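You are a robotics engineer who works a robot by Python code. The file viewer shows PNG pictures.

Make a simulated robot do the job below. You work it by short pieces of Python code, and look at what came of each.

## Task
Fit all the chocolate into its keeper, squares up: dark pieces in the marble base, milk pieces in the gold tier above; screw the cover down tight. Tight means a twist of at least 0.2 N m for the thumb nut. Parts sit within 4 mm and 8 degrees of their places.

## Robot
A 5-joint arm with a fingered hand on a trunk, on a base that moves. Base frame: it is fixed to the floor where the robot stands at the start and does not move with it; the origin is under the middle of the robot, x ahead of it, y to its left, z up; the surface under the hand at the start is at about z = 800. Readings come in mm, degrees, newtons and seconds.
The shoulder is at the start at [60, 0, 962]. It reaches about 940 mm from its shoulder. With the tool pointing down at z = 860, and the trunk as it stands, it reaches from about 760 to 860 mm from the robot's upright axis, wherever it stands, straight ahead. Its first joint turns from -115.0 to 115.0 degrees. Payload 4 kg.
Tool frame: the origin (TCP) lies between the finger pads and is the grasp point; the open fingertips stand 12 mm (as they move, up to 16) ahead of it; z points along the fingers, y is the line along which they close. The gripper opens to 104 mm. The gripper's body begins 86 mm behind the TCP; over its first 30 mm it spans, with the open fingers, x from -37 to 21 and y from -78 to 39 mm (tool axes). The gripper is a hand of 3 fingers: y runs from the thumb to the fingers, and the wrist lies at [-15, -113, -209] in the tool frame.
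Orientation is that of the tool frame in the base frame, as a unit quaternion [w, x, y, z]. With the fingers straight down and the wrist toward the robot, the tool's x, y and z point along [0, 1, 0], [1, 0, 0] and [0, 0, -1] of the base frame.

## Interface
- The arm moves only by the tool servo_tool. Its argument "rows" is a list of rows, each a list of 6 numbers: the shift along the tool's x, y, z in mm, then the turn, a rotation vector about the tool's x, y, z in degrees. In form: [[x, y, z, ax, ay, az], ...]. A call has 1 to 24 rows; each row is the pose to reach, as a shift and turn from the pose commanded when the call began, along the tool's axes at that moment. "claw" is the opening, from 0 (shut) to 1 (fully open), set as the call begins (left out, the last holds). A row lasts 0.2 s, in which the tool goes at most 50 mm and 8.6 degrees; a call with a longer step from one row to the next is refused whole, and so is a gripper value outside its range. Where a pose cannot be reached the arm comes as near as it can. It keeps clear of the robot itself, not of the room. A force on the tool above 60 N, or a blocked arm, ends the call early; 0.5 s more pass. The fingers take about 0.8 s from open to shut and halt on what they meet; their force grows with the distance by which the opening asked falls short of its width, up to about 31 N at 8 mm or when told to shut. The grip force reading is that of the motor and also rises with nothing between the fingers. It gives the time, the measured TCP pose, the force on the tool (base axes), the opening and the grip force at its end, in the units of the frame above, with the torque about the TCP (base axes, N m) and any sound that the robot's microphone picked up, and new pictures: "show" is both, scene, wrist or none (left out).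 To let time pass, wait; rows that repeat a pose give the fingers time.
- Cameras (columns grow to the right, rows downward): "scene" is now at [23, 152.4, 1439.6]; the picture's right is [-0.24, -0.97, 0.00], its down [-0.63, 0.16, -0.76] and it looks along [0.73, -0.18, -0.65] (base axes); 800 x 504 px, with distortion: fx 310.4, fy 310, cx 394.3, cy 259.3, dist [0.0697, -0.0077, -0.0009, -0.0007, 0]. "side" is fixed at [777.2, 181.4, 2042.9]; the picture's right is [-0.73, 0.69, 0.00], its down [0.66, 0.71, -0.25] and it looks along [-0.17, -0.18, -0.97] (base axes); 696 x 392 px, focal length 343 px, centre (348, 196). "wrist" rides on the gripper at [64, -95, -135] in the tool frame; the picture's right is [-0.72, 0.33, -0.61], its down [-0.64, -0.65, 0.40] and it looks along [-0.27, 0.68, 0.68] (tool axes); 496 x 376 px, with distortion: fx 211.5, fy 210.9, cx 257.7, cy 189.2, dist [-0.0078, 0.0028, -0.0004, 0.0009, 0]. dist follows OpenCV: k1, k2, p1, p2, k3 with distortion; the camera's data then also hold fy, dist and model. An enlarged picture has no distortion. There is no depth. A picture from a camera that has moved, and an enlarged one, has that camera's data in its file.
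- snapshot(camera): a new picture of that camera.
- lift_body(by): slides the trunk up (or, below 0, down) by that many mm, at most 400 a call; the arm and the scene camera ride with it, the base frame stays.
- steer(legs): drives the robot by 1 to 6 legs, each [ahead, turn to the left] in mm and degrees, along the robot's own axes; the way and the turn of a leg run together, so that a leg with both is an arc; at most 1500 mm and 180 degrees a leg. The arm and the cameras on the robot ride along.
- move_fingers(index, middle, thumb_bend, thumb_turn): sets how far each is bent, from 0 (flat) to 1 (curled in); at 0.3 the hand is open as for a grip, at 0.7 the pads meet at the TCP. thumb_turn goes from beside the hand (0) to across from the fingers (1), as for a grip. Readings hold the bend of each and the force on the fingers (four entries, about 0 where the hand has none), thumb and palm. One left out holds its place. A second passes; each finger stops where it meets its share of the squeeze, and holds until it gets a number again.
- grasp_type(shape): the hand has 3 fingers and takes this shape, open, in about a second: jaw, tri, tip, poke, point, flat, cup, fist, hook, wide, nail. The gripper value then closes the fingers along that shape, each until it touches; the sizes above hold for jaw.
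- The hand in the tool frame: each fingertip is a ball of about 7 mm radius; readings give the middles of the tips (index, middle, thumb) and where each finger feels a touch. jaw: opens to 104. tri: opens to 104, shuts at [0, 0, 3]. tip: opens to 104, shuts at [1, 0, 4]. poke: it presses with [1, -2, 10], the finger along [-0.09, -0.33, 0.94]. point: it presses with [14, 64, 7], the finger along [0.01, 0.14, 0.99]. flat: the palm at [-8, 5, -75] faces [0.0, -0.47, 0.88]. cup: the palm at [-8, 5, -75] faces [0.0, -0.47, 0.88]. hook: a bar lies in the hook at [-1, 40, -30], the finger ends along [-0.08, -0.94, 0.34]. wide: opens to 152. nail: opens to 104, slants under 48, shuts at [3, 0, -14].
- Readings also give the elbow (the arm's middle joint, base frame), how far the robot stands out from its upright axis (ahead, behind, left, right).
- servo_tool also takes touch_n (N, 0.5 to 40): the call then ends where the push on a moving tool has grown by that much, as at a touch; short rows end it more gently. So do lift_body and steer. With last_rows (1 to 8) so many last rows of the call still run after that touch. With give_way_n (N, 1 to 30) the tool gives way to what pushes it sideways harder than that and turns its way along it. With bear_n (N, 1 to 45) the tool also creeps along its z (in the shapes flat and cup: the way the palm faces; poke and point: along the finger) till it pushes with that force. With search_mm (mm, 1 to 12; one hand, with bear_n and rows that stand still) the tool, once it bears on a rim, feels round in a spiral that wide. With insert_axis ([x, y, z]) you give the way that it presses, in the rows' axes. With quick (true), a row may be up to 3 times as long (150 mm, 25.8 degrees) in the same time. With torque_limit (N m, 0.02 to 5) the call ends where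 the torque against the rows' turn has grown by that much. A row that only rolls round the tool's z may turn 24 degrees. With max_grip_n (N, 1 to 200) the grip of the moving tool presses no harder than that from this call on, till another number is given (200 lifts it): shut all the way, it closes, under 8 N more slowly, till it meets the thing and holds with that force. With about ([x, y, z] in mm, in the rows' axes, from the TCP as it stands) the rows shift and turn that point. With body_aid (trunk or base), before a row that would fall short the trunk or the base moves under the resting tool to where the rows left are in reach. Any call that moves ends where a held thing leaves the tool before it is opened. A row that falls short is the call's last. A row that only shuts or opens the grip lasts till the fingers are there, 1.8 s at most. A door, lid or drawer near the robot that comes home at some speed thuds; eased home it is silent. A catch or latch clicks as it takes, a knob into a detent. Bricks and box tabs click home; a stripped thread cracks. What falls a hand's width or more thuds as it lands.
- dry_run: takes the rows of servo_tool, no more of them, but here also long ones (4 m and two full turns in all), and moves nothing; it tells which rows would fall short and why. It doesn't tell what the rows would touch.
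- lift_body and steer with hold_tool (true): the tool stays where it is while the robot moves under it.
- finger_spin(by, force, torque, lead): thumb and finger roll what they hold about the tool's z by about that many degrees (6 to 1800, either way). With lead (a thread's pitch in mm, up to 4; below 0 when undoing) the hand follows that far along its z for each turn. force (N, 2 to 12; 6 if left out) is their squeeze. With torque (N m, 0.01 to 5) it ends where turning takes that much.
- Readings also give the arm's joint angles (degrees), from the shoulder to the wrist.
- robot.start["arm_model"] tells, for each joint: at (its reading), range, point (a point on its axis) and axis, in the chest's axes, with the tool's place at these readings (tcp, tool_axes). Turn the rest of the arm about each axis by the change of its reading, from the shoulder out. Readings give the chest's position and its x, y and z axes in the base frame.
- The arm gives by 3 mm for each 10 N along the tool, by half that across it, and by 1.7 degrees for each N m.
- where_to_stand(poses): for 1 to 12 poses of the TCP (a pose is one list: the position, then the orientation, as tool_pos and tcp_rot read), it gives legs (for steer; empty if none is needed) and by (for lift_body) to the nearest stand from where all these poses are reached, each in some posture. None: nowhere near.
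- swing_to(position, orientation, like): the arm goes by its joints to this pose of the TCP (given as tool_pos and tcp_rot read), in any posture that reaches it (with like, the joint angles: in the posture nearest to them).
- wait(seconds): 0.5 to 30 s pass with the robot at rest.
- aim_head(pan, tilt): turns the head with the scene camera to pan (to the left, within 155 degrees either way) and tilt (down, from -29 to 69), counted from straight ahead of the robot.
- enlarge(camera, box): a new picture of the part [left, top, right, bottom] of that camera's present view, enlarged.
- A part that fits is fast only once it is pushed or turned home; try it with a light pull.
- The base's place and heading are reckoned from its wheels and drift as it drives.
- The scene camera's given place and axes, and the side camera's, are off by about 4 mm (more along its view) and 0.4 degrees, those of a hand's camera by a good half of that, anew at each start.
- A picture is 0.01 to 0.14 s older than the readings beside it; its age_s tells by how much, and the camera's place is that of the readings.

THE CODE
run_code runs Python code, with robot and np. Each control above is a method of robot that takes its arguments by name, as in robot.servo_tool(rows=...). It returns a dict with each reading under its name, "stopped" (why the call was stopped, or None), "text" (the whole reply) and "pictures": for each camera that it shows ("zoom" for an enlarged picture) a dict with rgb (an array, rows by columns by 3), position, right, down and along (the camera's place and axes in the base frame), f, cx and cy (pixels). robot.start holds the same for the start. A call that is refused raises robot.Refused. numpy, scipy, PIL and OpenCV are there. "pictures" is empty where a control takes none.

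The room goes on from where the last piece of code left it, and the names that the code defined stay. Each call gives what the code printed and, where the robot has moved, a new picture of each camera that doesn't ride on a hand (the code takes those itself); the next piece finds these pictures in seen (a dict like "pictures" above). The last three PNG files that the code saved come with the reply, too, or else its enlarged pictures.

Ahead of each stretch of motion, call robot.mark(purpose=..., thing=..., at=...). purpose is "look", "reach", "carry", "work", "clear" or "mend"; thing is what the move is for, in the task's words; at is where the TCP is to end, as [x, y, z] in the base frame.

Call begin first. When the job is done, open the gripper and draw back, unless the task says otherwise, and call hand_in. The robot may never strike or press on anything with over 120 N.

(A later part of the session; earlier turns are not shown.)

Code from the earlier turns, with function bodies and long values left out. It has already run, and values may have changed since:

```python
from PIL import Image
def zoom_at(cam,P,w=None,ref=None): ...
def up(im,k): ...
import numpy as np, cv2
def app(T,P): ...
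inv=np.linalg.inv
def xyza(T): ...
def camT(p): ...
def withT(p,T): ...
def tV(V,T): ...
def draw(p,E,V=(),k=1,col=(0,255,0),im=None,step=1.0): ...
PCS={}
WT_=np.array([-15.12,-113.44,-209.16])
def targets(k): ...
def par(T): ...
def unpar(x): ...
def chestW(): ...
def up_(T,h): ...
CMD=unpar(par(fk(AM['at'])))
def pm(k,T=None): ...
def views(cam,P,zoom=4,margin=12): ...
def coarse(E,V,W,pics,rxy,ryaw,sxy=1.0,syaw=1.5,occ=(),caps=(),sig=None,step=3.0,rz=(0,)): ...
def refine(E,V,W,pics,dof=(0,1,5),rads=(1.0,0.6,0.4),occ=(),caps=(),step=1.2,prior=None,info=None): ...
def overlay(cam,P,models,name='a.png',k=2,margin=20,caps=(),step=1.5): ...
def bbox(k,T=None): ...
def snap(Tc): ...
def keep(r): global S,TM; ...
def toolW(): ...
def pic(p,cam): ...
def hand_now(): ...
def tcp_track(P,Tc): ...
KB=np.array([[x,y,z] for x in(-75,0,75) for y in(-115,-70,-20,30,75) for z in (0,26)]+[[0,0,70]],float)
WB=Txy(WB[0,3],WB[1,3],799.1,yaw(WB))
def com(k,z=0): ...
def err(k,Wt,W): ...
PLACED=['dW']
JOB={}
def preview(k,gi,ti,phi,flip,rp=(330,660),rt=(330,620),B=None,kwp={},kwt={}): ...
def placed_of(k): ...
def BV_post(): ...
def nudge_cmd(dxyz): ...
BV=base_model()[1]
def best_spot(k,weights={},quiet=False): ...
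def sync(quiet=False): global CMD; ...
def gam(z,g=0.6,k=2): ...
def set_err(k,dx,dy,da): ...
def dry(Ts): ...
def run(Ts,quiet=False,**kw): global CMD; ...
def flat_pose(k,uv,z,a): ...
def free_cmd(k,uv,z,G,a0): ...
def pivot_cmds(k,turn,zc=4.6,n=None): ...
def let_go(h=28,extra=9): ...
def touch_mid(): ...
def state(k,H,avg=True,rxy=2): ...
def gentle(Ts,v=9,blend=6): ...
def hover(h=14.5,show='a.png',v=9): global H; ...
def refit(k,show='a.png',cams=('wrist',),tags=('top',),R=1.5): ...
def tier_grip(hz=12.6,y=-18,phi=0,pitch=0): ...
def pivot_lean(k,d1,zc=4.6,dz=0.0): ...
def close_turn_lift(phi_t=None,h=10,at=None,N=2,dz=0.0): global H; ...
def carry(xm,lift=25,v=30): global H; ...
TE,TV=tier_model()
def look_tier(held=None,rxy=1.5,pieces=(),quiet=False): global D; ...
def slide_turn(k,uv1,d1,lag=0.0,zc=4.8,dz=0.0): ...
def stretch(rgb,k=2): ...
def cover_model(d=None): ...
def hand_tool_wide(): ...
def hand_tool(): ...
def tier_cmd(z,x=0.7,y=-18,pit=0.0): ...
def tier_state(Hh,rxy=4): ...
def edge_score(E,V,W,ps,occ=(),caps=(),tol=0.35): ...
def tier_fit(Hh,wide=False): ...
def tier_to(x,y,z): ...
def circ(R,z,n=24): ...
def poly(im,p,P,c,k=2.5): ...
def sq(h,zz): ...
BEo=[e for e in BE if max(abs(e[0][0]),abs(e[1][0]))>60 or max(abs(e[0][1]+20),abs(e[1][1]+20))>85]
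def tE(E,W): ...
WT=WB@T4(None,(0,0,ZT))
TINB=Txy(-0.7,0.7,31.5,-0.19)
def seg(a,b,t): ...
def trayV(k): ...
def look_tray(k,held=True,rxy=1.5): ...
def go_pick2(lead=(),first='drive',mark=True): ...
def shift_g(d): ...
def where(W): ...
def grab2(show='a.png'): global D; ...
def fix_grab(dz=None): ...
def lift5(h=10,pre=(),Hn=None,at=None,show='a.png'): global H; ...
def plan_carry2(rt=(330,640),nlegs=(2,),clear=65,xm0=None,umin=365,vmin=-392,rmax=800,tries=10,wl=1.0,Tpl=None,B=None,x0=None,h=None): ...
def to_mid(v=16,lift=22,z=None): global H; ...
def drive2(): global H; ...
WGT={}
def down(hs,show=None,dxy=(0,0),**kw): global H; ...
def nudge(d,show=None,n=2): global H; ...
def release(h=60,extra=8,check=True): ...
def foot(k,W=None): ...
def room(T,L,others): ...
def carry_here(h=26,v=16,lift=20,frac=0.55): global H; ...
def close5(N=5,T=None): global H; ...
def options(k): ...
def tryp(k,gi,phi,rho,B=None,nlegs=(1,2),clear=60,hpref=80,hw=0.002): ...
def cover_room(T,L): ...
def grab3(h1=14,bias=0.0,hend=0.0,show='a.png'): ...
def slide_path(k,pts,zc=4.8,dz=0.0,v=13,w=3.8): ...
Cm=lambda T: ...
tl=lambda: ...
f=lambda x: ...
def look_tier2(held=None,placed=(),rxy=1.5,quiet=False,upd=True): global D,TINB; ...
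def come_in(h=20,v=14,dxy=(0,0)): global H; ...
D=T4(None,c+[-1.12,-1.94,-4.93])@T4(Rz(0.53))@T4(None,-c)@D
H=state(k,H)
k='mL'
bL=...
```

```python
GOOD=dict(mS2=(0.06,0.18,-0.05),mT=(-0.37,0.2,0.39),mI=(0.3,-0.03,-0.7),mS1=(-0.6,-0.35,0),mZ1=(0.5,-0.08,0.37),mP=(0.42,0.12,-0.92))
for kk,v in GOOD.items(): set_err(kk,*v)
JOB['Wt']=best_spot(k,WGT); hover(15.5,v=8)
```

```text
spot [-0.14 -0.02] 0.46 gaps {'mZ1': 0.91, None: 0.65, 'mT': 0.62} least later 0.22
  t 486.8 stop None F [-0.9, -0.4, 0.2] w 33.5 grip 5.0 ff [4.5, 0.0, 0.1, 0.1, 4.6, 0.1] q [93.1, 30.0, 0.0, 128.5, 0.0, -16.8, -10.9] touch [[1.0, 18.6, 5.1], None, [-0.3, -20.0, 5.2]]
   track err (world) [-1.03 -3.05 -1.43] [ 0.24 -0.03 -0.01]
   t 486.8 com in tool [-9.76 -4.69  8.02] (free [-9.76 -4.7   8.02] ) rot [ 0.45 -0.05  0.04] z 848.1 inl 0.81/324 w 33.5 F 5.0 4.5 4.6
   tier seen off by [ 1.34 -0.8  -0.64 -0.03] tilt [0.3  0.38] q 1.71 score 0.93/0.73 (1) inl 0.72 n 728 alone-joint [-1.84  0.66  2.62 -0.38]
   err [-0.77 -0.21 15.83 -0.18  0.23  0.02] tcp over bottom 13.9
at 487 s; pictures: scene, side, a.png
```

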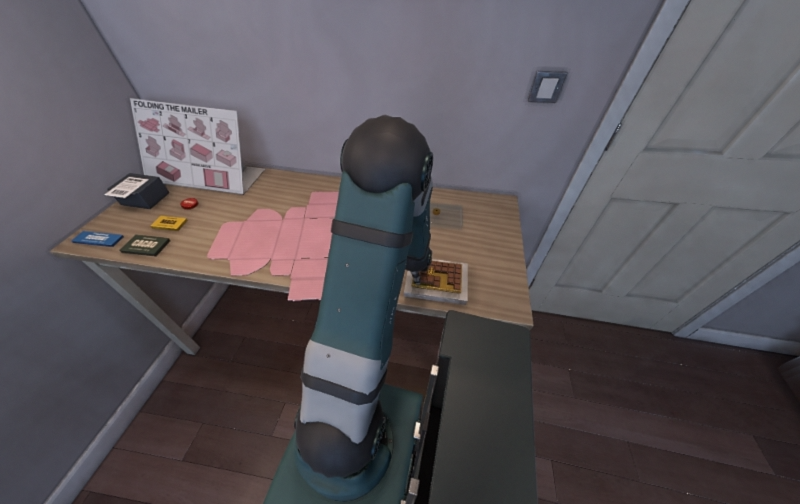

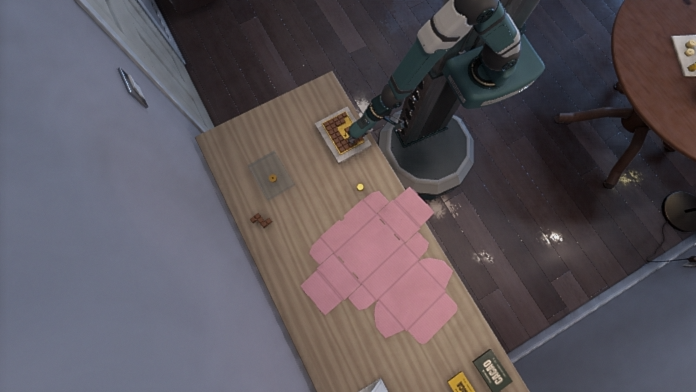

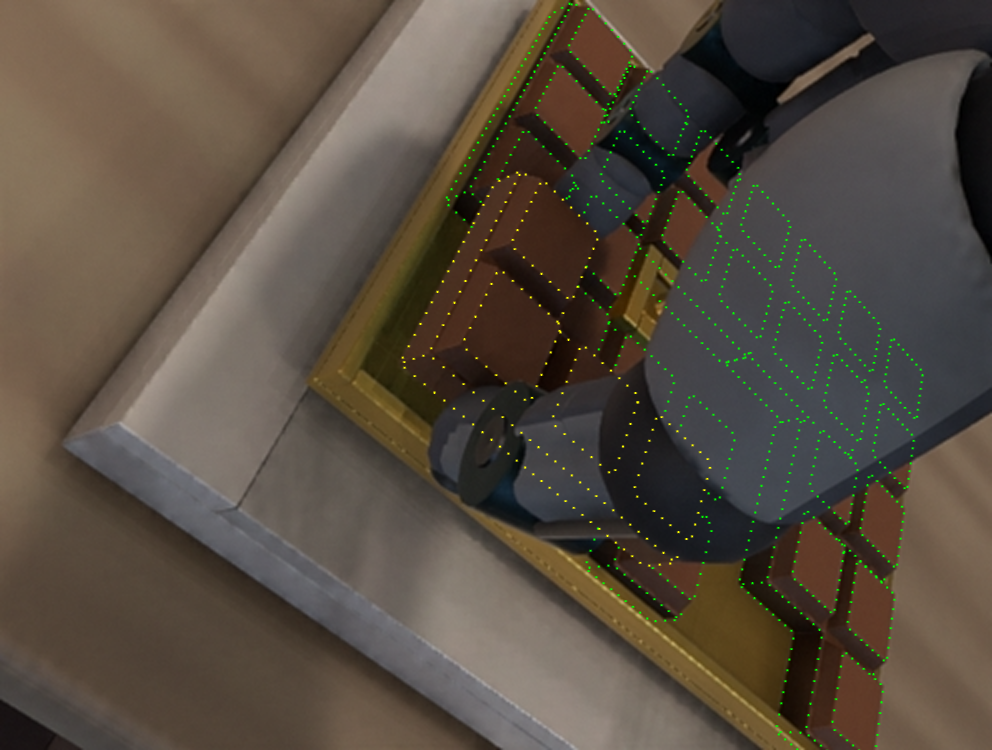

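```python
def arm_caps():
    T_=toolW(); return hand_now()+[(app(T_,WT_),app(D,S['elbow']),70),(app(D,S['elbow']),app(chestW(),[60,0,0]),70),(app(T_,[64,-95,-135]),app(T_,[0,-80,-160]),22),(app(T_,[-5,30,-60]),app(T_,[-12,-50,-150]),42),(app(T_,[-12,-50,-150]),app(T_,WT_),50)]
def joint_model(skip=None):
    Bi=inv(TINB); E=TE+tE(BEo,Bi); V=TV+tV(BV[:-3],Bi)
    for kk in PLACED:
        if kk[0]=='m' and kk!=skip: e_,v_=pm(kk,inv(WT)@PCS[kk]['T']); E=E+[e for e in e_ if e[2]=='top']; V=V+v_
    return E,V
def cam_on_tier(cam,k=None,Wk=None,zoom=6):
    p0,ps=views(cam,app(WB,KB),zoom,4); caps=arm_caps(); E,V=joint_model(k); occ=BV_post()+(pm(k,Wk)[1] if k else []); inf={}
    W,q=coarse(E,V,WT,ps,7,1,1.0,1.0,occ,caps); W=refine(E,V,W,ps,(0,1,5),(1.5,1,.7,.6),occ,caps,info=inf); W=refine(E,V,W,ps,(0,1,2,5),(.7,.6),occ,caps,info=inf); M=WT@inv(W)
    print('  ',cam,'off',xyza(W)-xyza(WT),'q %.2f med %.2f n %d'%(q,inf['med'],inf['n'])); return M,[withT(p,M@camT(p)) for p in ps]
def cross(cams=('scene',),show=True):
    k=JOB['k']; Wk=toolW()@H; E,V=pm(k); occ=BV_post()+tV(TV,WT)+[v for kk in PLACED if kk[0]=='m' and kk!=k for v in pm(kk,PCS[kk]['T'])[1]]; caps=arm_caps()
    p0,pw=views('wrist',bbox(k,Wk),6,16); allp=list(pw)
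    for i,cam in enumerate(cams):
        M,ps=cam_on_tier(cam,k,Wk); allp+=ps
        try: inf={}; W=refine(E,V,Wk,ps,(0,1,5),(1.0,.7,.6),occ,caps,step=0.8,info=inf); print('     alone',err(k,JOB['Wt'],W)[[0,1,5]],'n',inf['n'],'med %.2f'%inf['med'])
        except Exception: print('     hidden')
        if show:
            z=pic(zoom_at(cam,app(inv(D) if cam!='side' else np.eye(4),app(Wk,com(k))),42 if cam=='scene' else 36),cam); z=withT(z,M@camT(z)); im=gam(z,0.7,1.6).copy(); draw(z,pm(k,Wk)[0],pm(k,Wk)[1],1.6,(255,255,0),im,2); Image.fromarray(im).save('bc'[i]+'.png')
    inf={}; W=refine(E,V,Wk,allp,(0,1,2,3,4,5),(.7,.5,.4),occ,hand_now(),step=0.8,info=inf); print('   both',err(k,JOB['Wt'],W),'was',err(k,JOB['Wt'],Wk)); return W
W=cross(('scene','side'))
```

```text
scene off [-4.74  2.43  5.11  0.11] q 2.31 med 0.09 n 1388
     alone [-1.07 -0.07  0.81] n 67 med 0.09
   side off [-0.25 -0.27  1.01 -0.31] q 1.98 med 0.12 n 2146
     hidden
   both [-0.99 -0.08 16.1  -0.13  0.48  0.1 ] was [-0.77 -0.21 15.83 -0.18  0.23  0.02]
at 487 s; pictures: b.png, c.png
```

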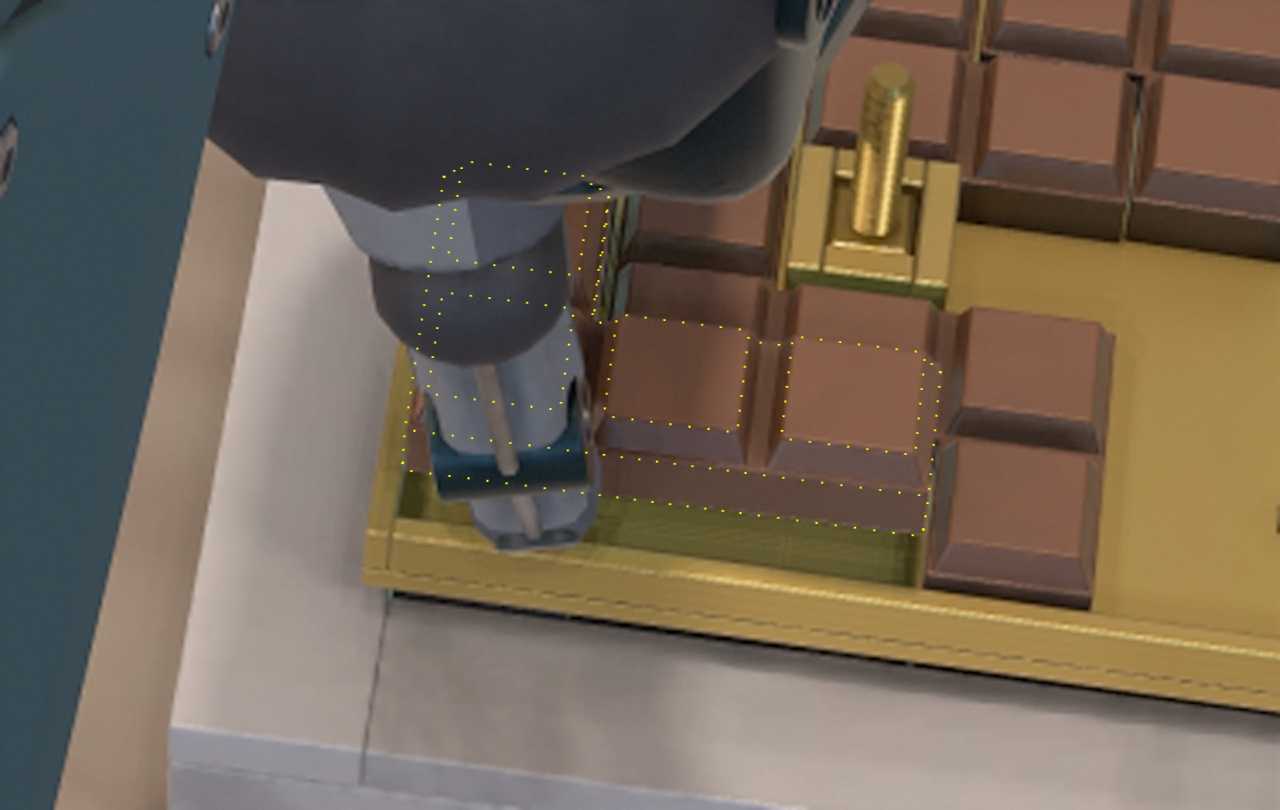

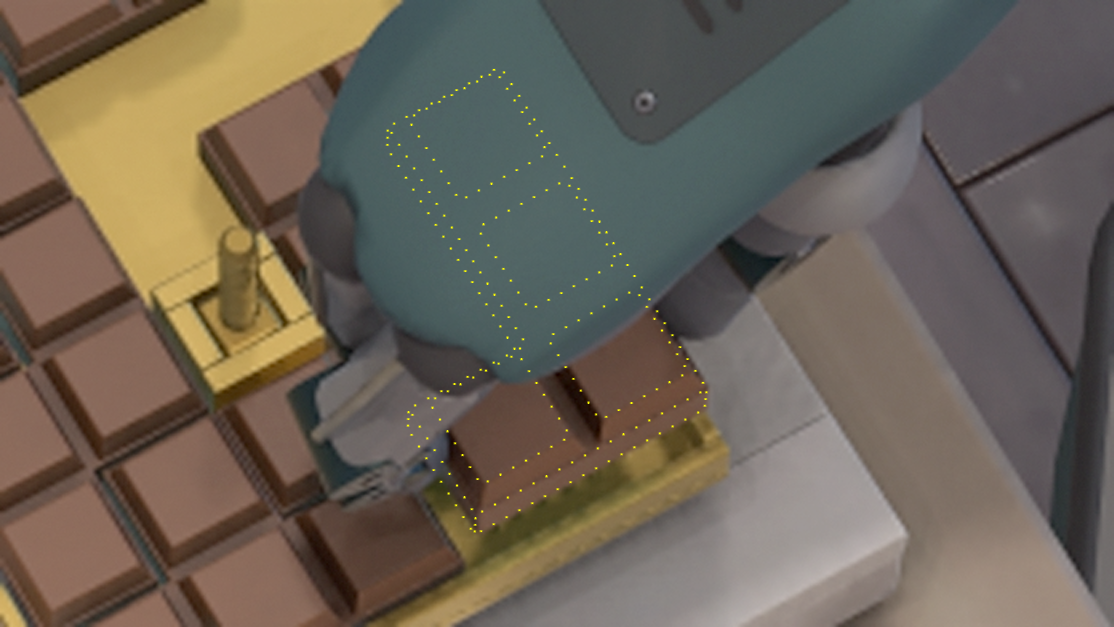

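```python
def nudge_down(d,ss=(0.15,0.45,0.78,0.97,1),show='a.png',**kw):
    global H
    k=JOB['k']; r=run([nudge_cmd([d[0]*min(1,2*s),d[1]*min(1,2*s),d[2]*s]) for s in ss],**kw)
    if r['stopped']: sync(True)
    H=state(k,H); look_tray(k); e=err(k,JOB['Wt'],toolW()@H); print('   err',e)
    if show: overlay('wrist',bbox(k,JOB['Wt']),[(*pm(kk,PCS[kk]['T']),(0,255,0)) for kk in placed_of(k)]+[(*pm(k,toolW()@H),(255,255,0))],show,k=2,margin=35,step=2)
    return e
e=nudge_down([0.9,0.15,-5.0],touch_n=2.5); W=cross(('scene',))
```

```text
t 488.1 stop None F [0.0, 0.9, 0.0] w 33.5 grip 5.0 ff [5.0, 0.1, 0.1, 0.0, 4.6, 0.0] q [93.1, 30.9, 0.0, 128.1, 0.0, -17.4, -10.9] touch [[1.8, 19.8, 5.5], None, [-0.2, -20.2, 5.1]]
   track err (world) [-0.57 -3.74 -0.38] [ 0.21 -0.05  0.05]
   t 488.1 com in tool [-9.75 -4.71  8.04] (free [-9.72 -4.76  7.96] ) rot [ 0.23 -0.02  0.03] z 844.9 inl 0.80/324 w 33.5 F 5.0 5.0 4.6
   tier seen off by [ 0.17 -0.51  0.82 -0.05] tilt [0.29 0.28] q 1.61 score 0.91/0.78 (1) inl 0.73 n 700 alone-joint [-1.93  0.68  2.68 -0.44]
   err [ 0.64 -0.36 11.05 -0.03  0.28  0.04]
   scene off [-4.05  2.45  3.5   0.15] q 2.24 med 0.08 n 1367
     alone [ 0.08 -0.4   1.81] n 59 med 0.04
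   both [ 0.5  -0.4  11.26 -0.51  0.79 -0.12] was [ 0.64 -0.36 11.05 -0.03  0.28  0.04]
at 488 s; pictures: scene, side, a.png, b.png
```

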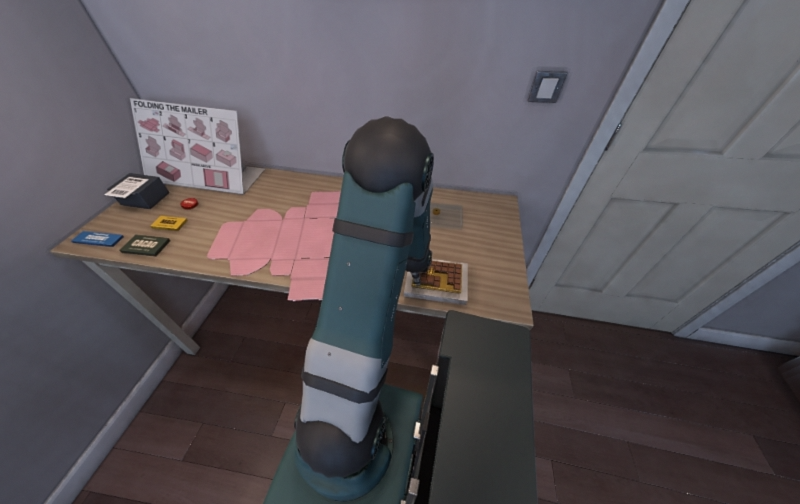

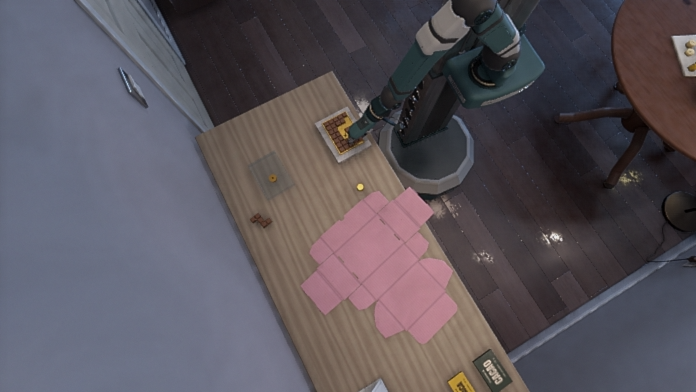

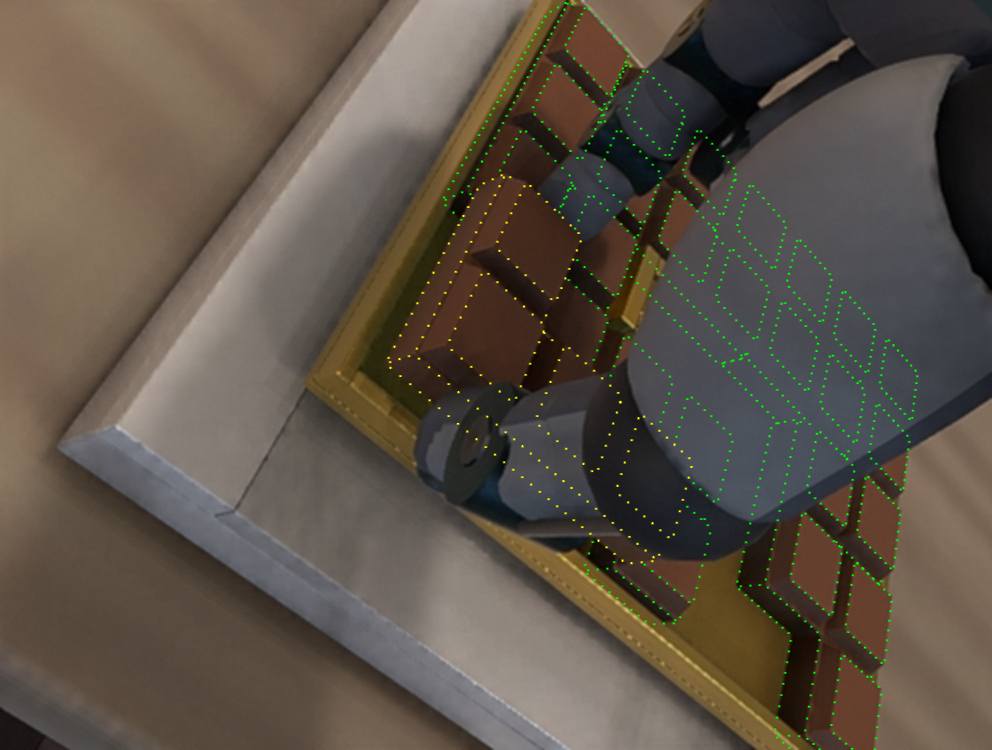

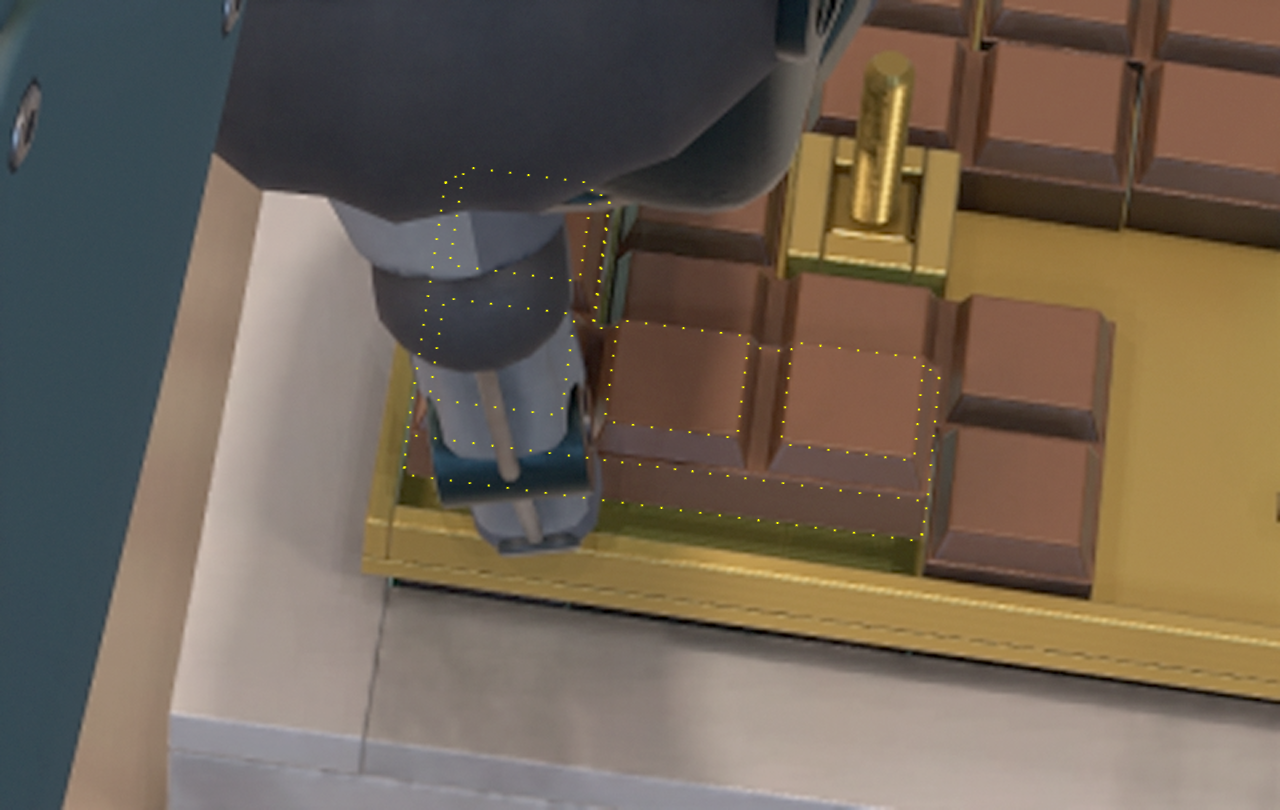

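```python
e=nudge([-0.55,0.35,0.1],None,n=2); W=cross(('scene',),show=False)
```

```text
t 488.5 com in tool [-9.69 -4.84  7.82] (free [-9.61 -4.99  7.6 ] ) rot [-0.11  0.13 -0.09] z 843.7 inl 0.76/327 w 33.5 F 4.6 5.0 4.7
   tier seen off by [ 0.64 -0.69 -0.74  0.01] tilt [0.35 0.25] q 1.68 score 0.92/0.79 (1) inl 0.72 n 700 alone-joint [-1.99  0.72  2.73 -0.43]
   err [-0.42 -0.16 11.15 -0.03  0.35  0.  ] F [1.6, 0.2, -0.6] [[1.1, 19.6, 6.7], None, [0.3, -19.6, 5.1]]
   scene off [-4.49  2.93  4.09  0.17] q 2.20 med 0.09 n 1358
     alone [-0.71 -0.5   0.96] n 53 med 0.06
   both [-0.67 -0.07 11.49 -0.29  0.76 -0.12] was [-0.42 -0.16 11.15 -0.03  0.35  0.  ]
at 489 s; pictures: scene, side, 3375_zoom.png, 3376_zoom.png, 3378_zoom.png
```

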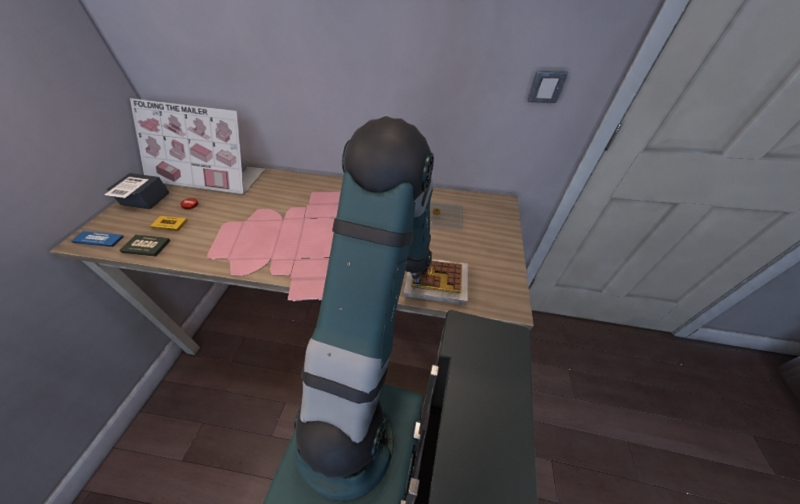

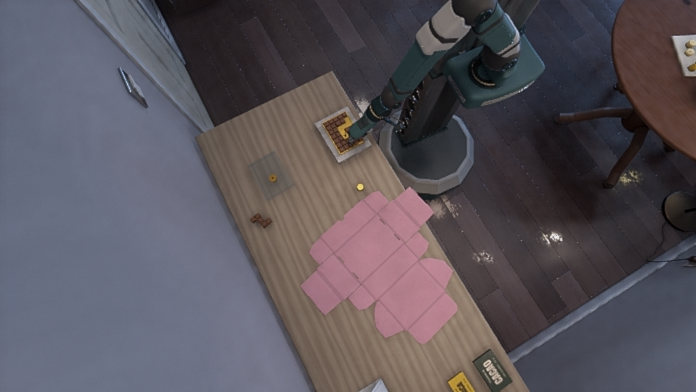

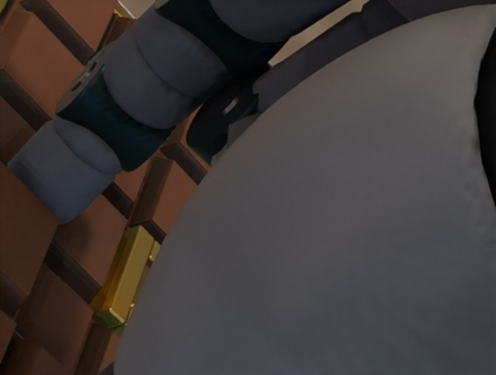

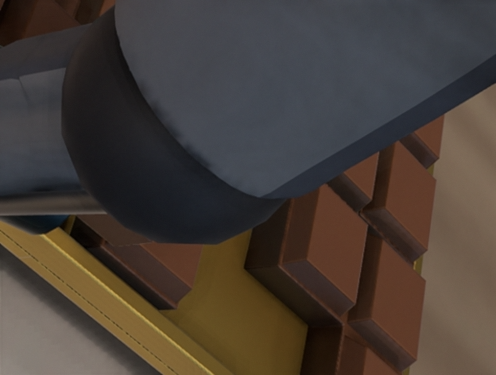

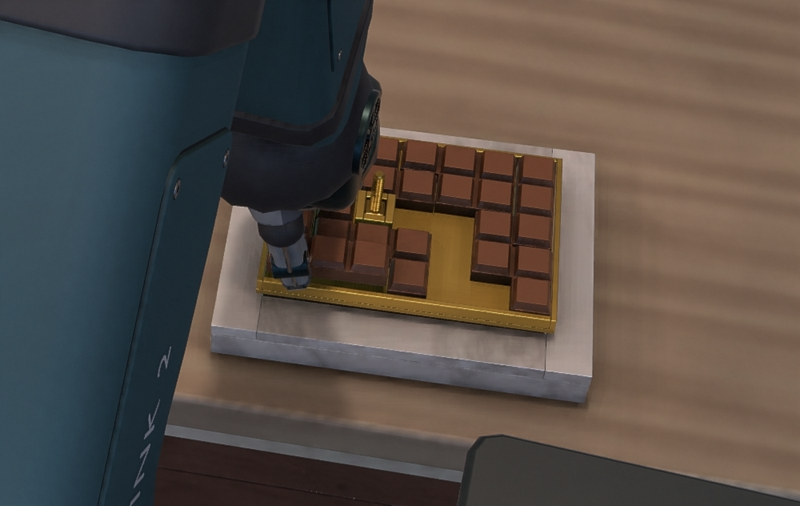

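```python
e=nudge([0.33,0.05,0.0],None,n=2); W=cross(('scene',),show=False)
```

```text
t 489.0 com in tool [-9.75 -4.7   8.07] (free [-9.61 -4.99  7.61] ) rot [ 0.13 -0.06  0.05] z 844.1 inl 0.77/322 w 32.9 F 5.0 5.3 4.7
   tier seen off by [ 0.24 -0.18  0.    0.01] tilt [0.35 0.25] q 1.72 score 0.92/0.78 (1) inl 0.73 n 702 alone-joint [-1.98  0.69  2.68 -0.44]
   err [-0.43 -0.22 11.08  0.03  0.34  0.02] F [-1.0, -0.9, 0.5] [[0.9, 19.4, 5.3], None, [0.0, -19.5, 5.6]]
   scene off [-4.5   2.86  4.01  0.16] q 2.22 med 0.08 n 1358
     alone [-0.75 -0.44  1.22] n 53 med 0.06
   both [-0.76 -0.12 11.51 -0.39  0.8  -0.14] was [-0.43 -0.22 11.08  0.03  0.34  0.02]
at 489 s; pictures: scene, side, 3397_zoom.png, 3398_zoom.png, 3400_zoom.png
```

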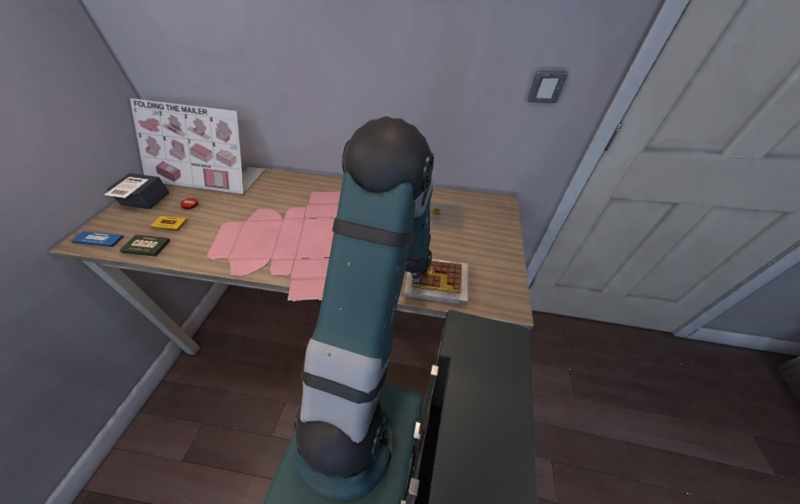

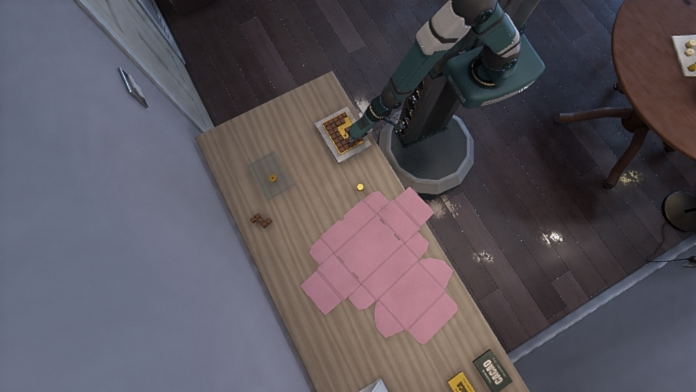

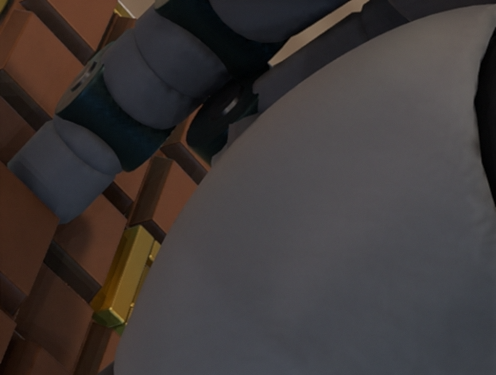

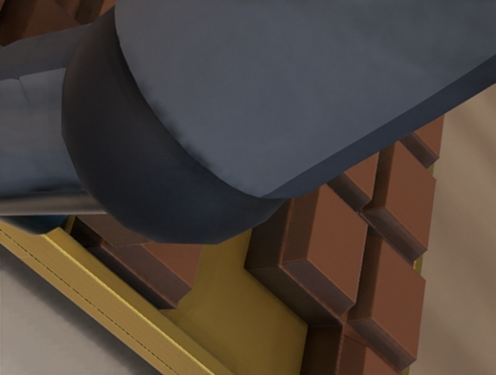

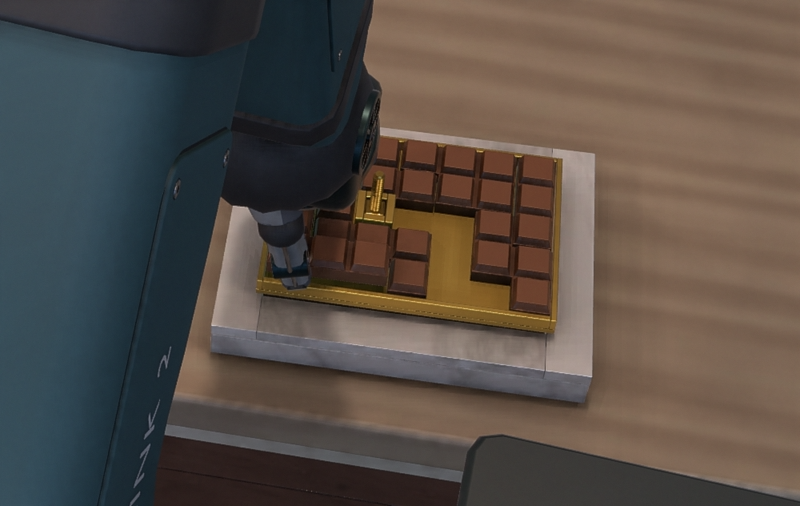

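```python
e=nudge([0.27,0.1,0.0],None,n=2); W=cross(('scene',),show=False)
Image.fromarray(up(zoom_at('scene',app(inv(D)@WB,[-30,20,40]),50)['rgb'],1.3)).save('a.png')
```

```text
t 489.6 com in tool [-9.75 -4.73  8.02] (free [-9.68 -4.87  7.8 ] ) rot [-0.1   0.11 -0.09] z 843.9 inl 0.77/323 w 32.9 F 5.0 4.9 4.7
   tier seen off by [-1.07  0.69 -0.18  0.06] tilt [0.29 0.33] q 1.71 score 0.90/0.77 (1) inl 0.74 n 697 alone-joint [-1.87  0.69  2.55 -0.39]
   err [ 0.18  0.86 10.98  0.    0.32 -0.01] F [-0.4, -0.1, -0.2] [[0.7, 19.1, 6.1], None, [0.2, -19.9, 5.1]]
   scene off [-3.95  2.1   4.85  0.07] q 2.20 med 0.08 n 1382
     alone [ 0.5   0.91 -0.3 ] n 59 med 0.07
   both [ 0.    0.91 11.24 -0.25  0.68 -0.1 ] was [ 0.18  0.86 10.98  0.    0.32 -0.01]
at 490 s; pictures: scene, side, a.png
```

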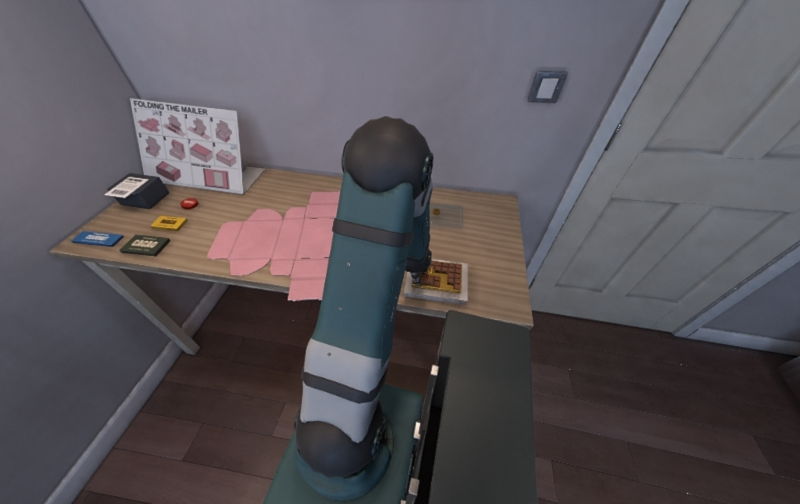

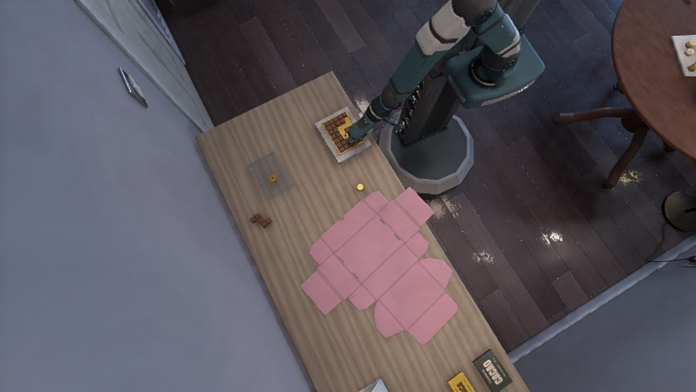

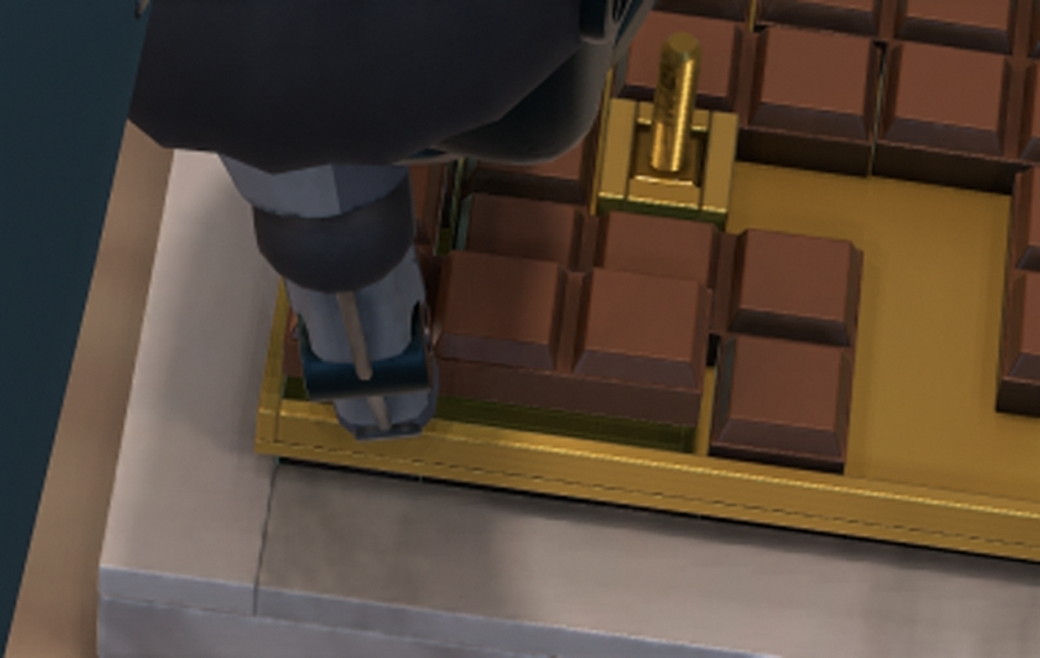

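```python
def step_q1(da):
    global H
    k=JOB['k']; x=par(CMD); x[1]+=da; T=unpar(x); r=run([T,T],quiet=True); H=state(k,H); look_tray(k); e=err(k,JOB['Wt'],toolW()@H); print('   err',e,S['joint angles']); return e
e=step_q1(-0.085); W=cross(('scene',),show=False)
```

```text
t 490.1 com in tool [-9.78 -4.64  8.18] (free [-9.69 -4.82  7.9 ] ) rot [ 0.12 -0.12  0.06] z 844.7 inl 0.76/322 w 32.9 F 5.6 5.1 4.7
   tier seen off by [ 1.36 -1.32  0.72  0.  ] tilt [0.21 0.27] q 1.79 score 0.90/0.77 (1) inl 0.74 n 704 alone-joint [-1.93  0.7   2.67 -0.42]
   err [ 0.42  0.09 10.93  0.04  0.3   0.01] [93.0, 30.9, 0.0, 128.2, 0.0, -17.4, -10.8]
   scene off [-4.63  3.03  3.48  0.02] q 2.30 med 0.07 n 1375
     alone [0.55 0.39 0.39] n 64 med 0.06
   both [ 0.19  0.14 11.27 -0.34  0.84 -0.09] was [ 0.42  0.09 10.93  0.04  0.3   0.01]
at 490 s; pictures: scene, side, 3443_zoom.png, 3444_zoom.png, 3446_zoom.png
```

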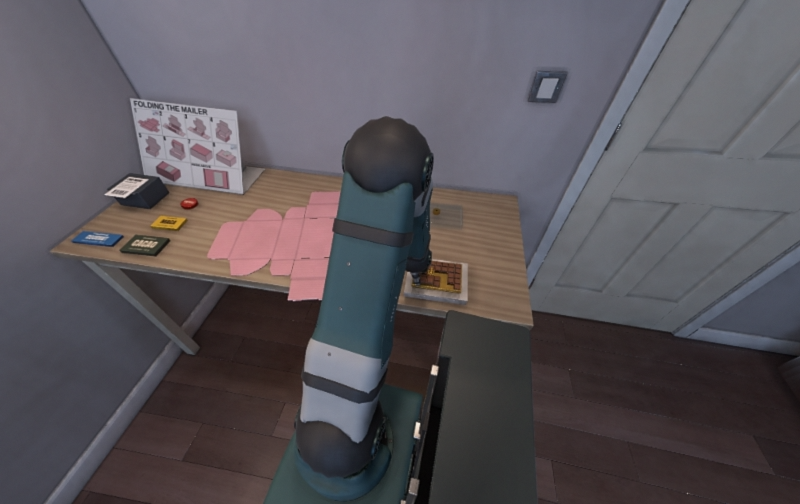

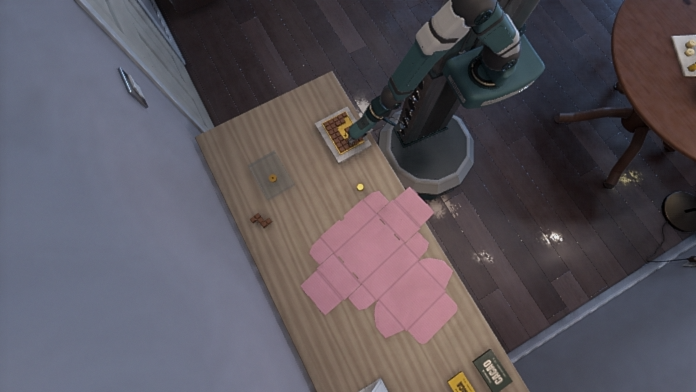

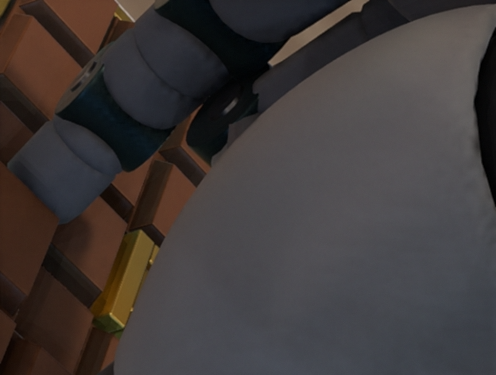

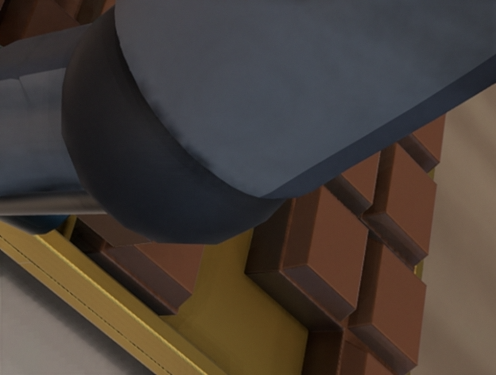

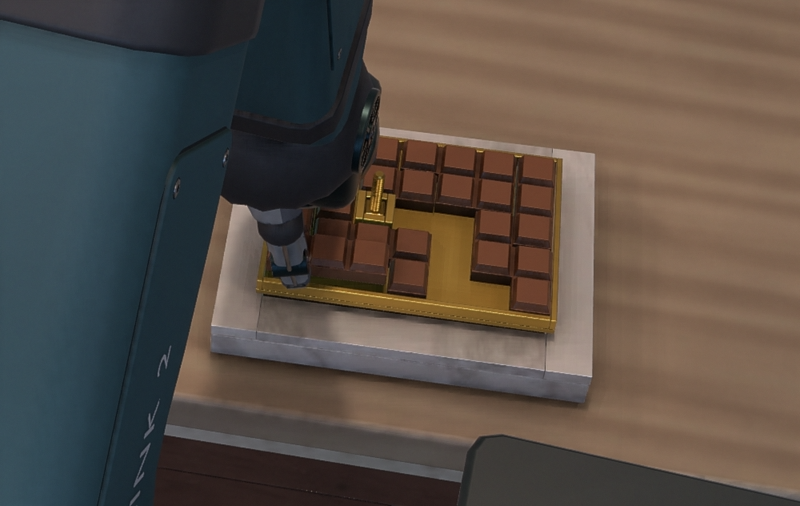

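```python
release(h=48,extra=9)
Image.fromarray(up(zoom_at('scene',app(inv(D)@WB,[0,-20,40]),80)['rgb'],1.5)).save('b.png')
```

```text
t 492.5 stop None F [-0.4, -1.2, -0.4] w 46.0 grip 0.1 ff [0.0, 0.1, 0.0, 0.0, 0.0, 0.1] q [93.0, 23.1, 0.0, 128.8, 0.0, -10.2, -10.8] touch None
   track err (world) [-1.11 -2.94 -1.02] [ 0.37 -0.04 -0.01]
   tier seen off by [-1.11  0.65 -0.28 -0.11] tilt [0.38 0.41] q 1.73 score 0.95/0.96 (1) inl 0.64 n 909 alone-joint [0.01 0.11 0.09 0.  ]
   mS2 err [ 0.01 -0.07  0.09] inl 0.61 n 270 | free [ 0.73 -0.49 -0.62 -0.32 -0.73  0.1 ] inl 0.74
   mT err [-0.34  0.    0.15] inl 0.78 n 402 | free [ 0.2  -0.21 -0.5  -0.06 -0.59  0.36] inl 0.80
   mI err [ 1.04 -3.72 -7.36] inl 0.28 n 25 | free [-169.57  194.53  179.76    7.71   85.56   61.54] inl 0.33
   mS1 err [-0.6  -0.37 -0.12] inl 0.93 n 240 | free [-0.04 -1.3  -0.86 -0.04 -0.43  0.07] inl 0.95
   mZ1 err [ 0.46 -0.13  0.46] inl 0.77 n 308 | free [ 0.94 -0.48 -0.57 -0.24 -0.71  0.53] inl 0.81
   mP err [ 0.39 -0.02 -1.08] inl 0.71 n 51 | free [ 5.27 -2.62 -4.42  0.77 -2.78  0.8 ] inl 0.96
   mL err [0.09 0.02 0.68] inl 0.65 n 347 | free [ 1.11 -1.58 -1.38 -3.17 -1.67 -0.64] inl 0.67
at 493 s; pictures: scene, side, a.png, b.png
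```

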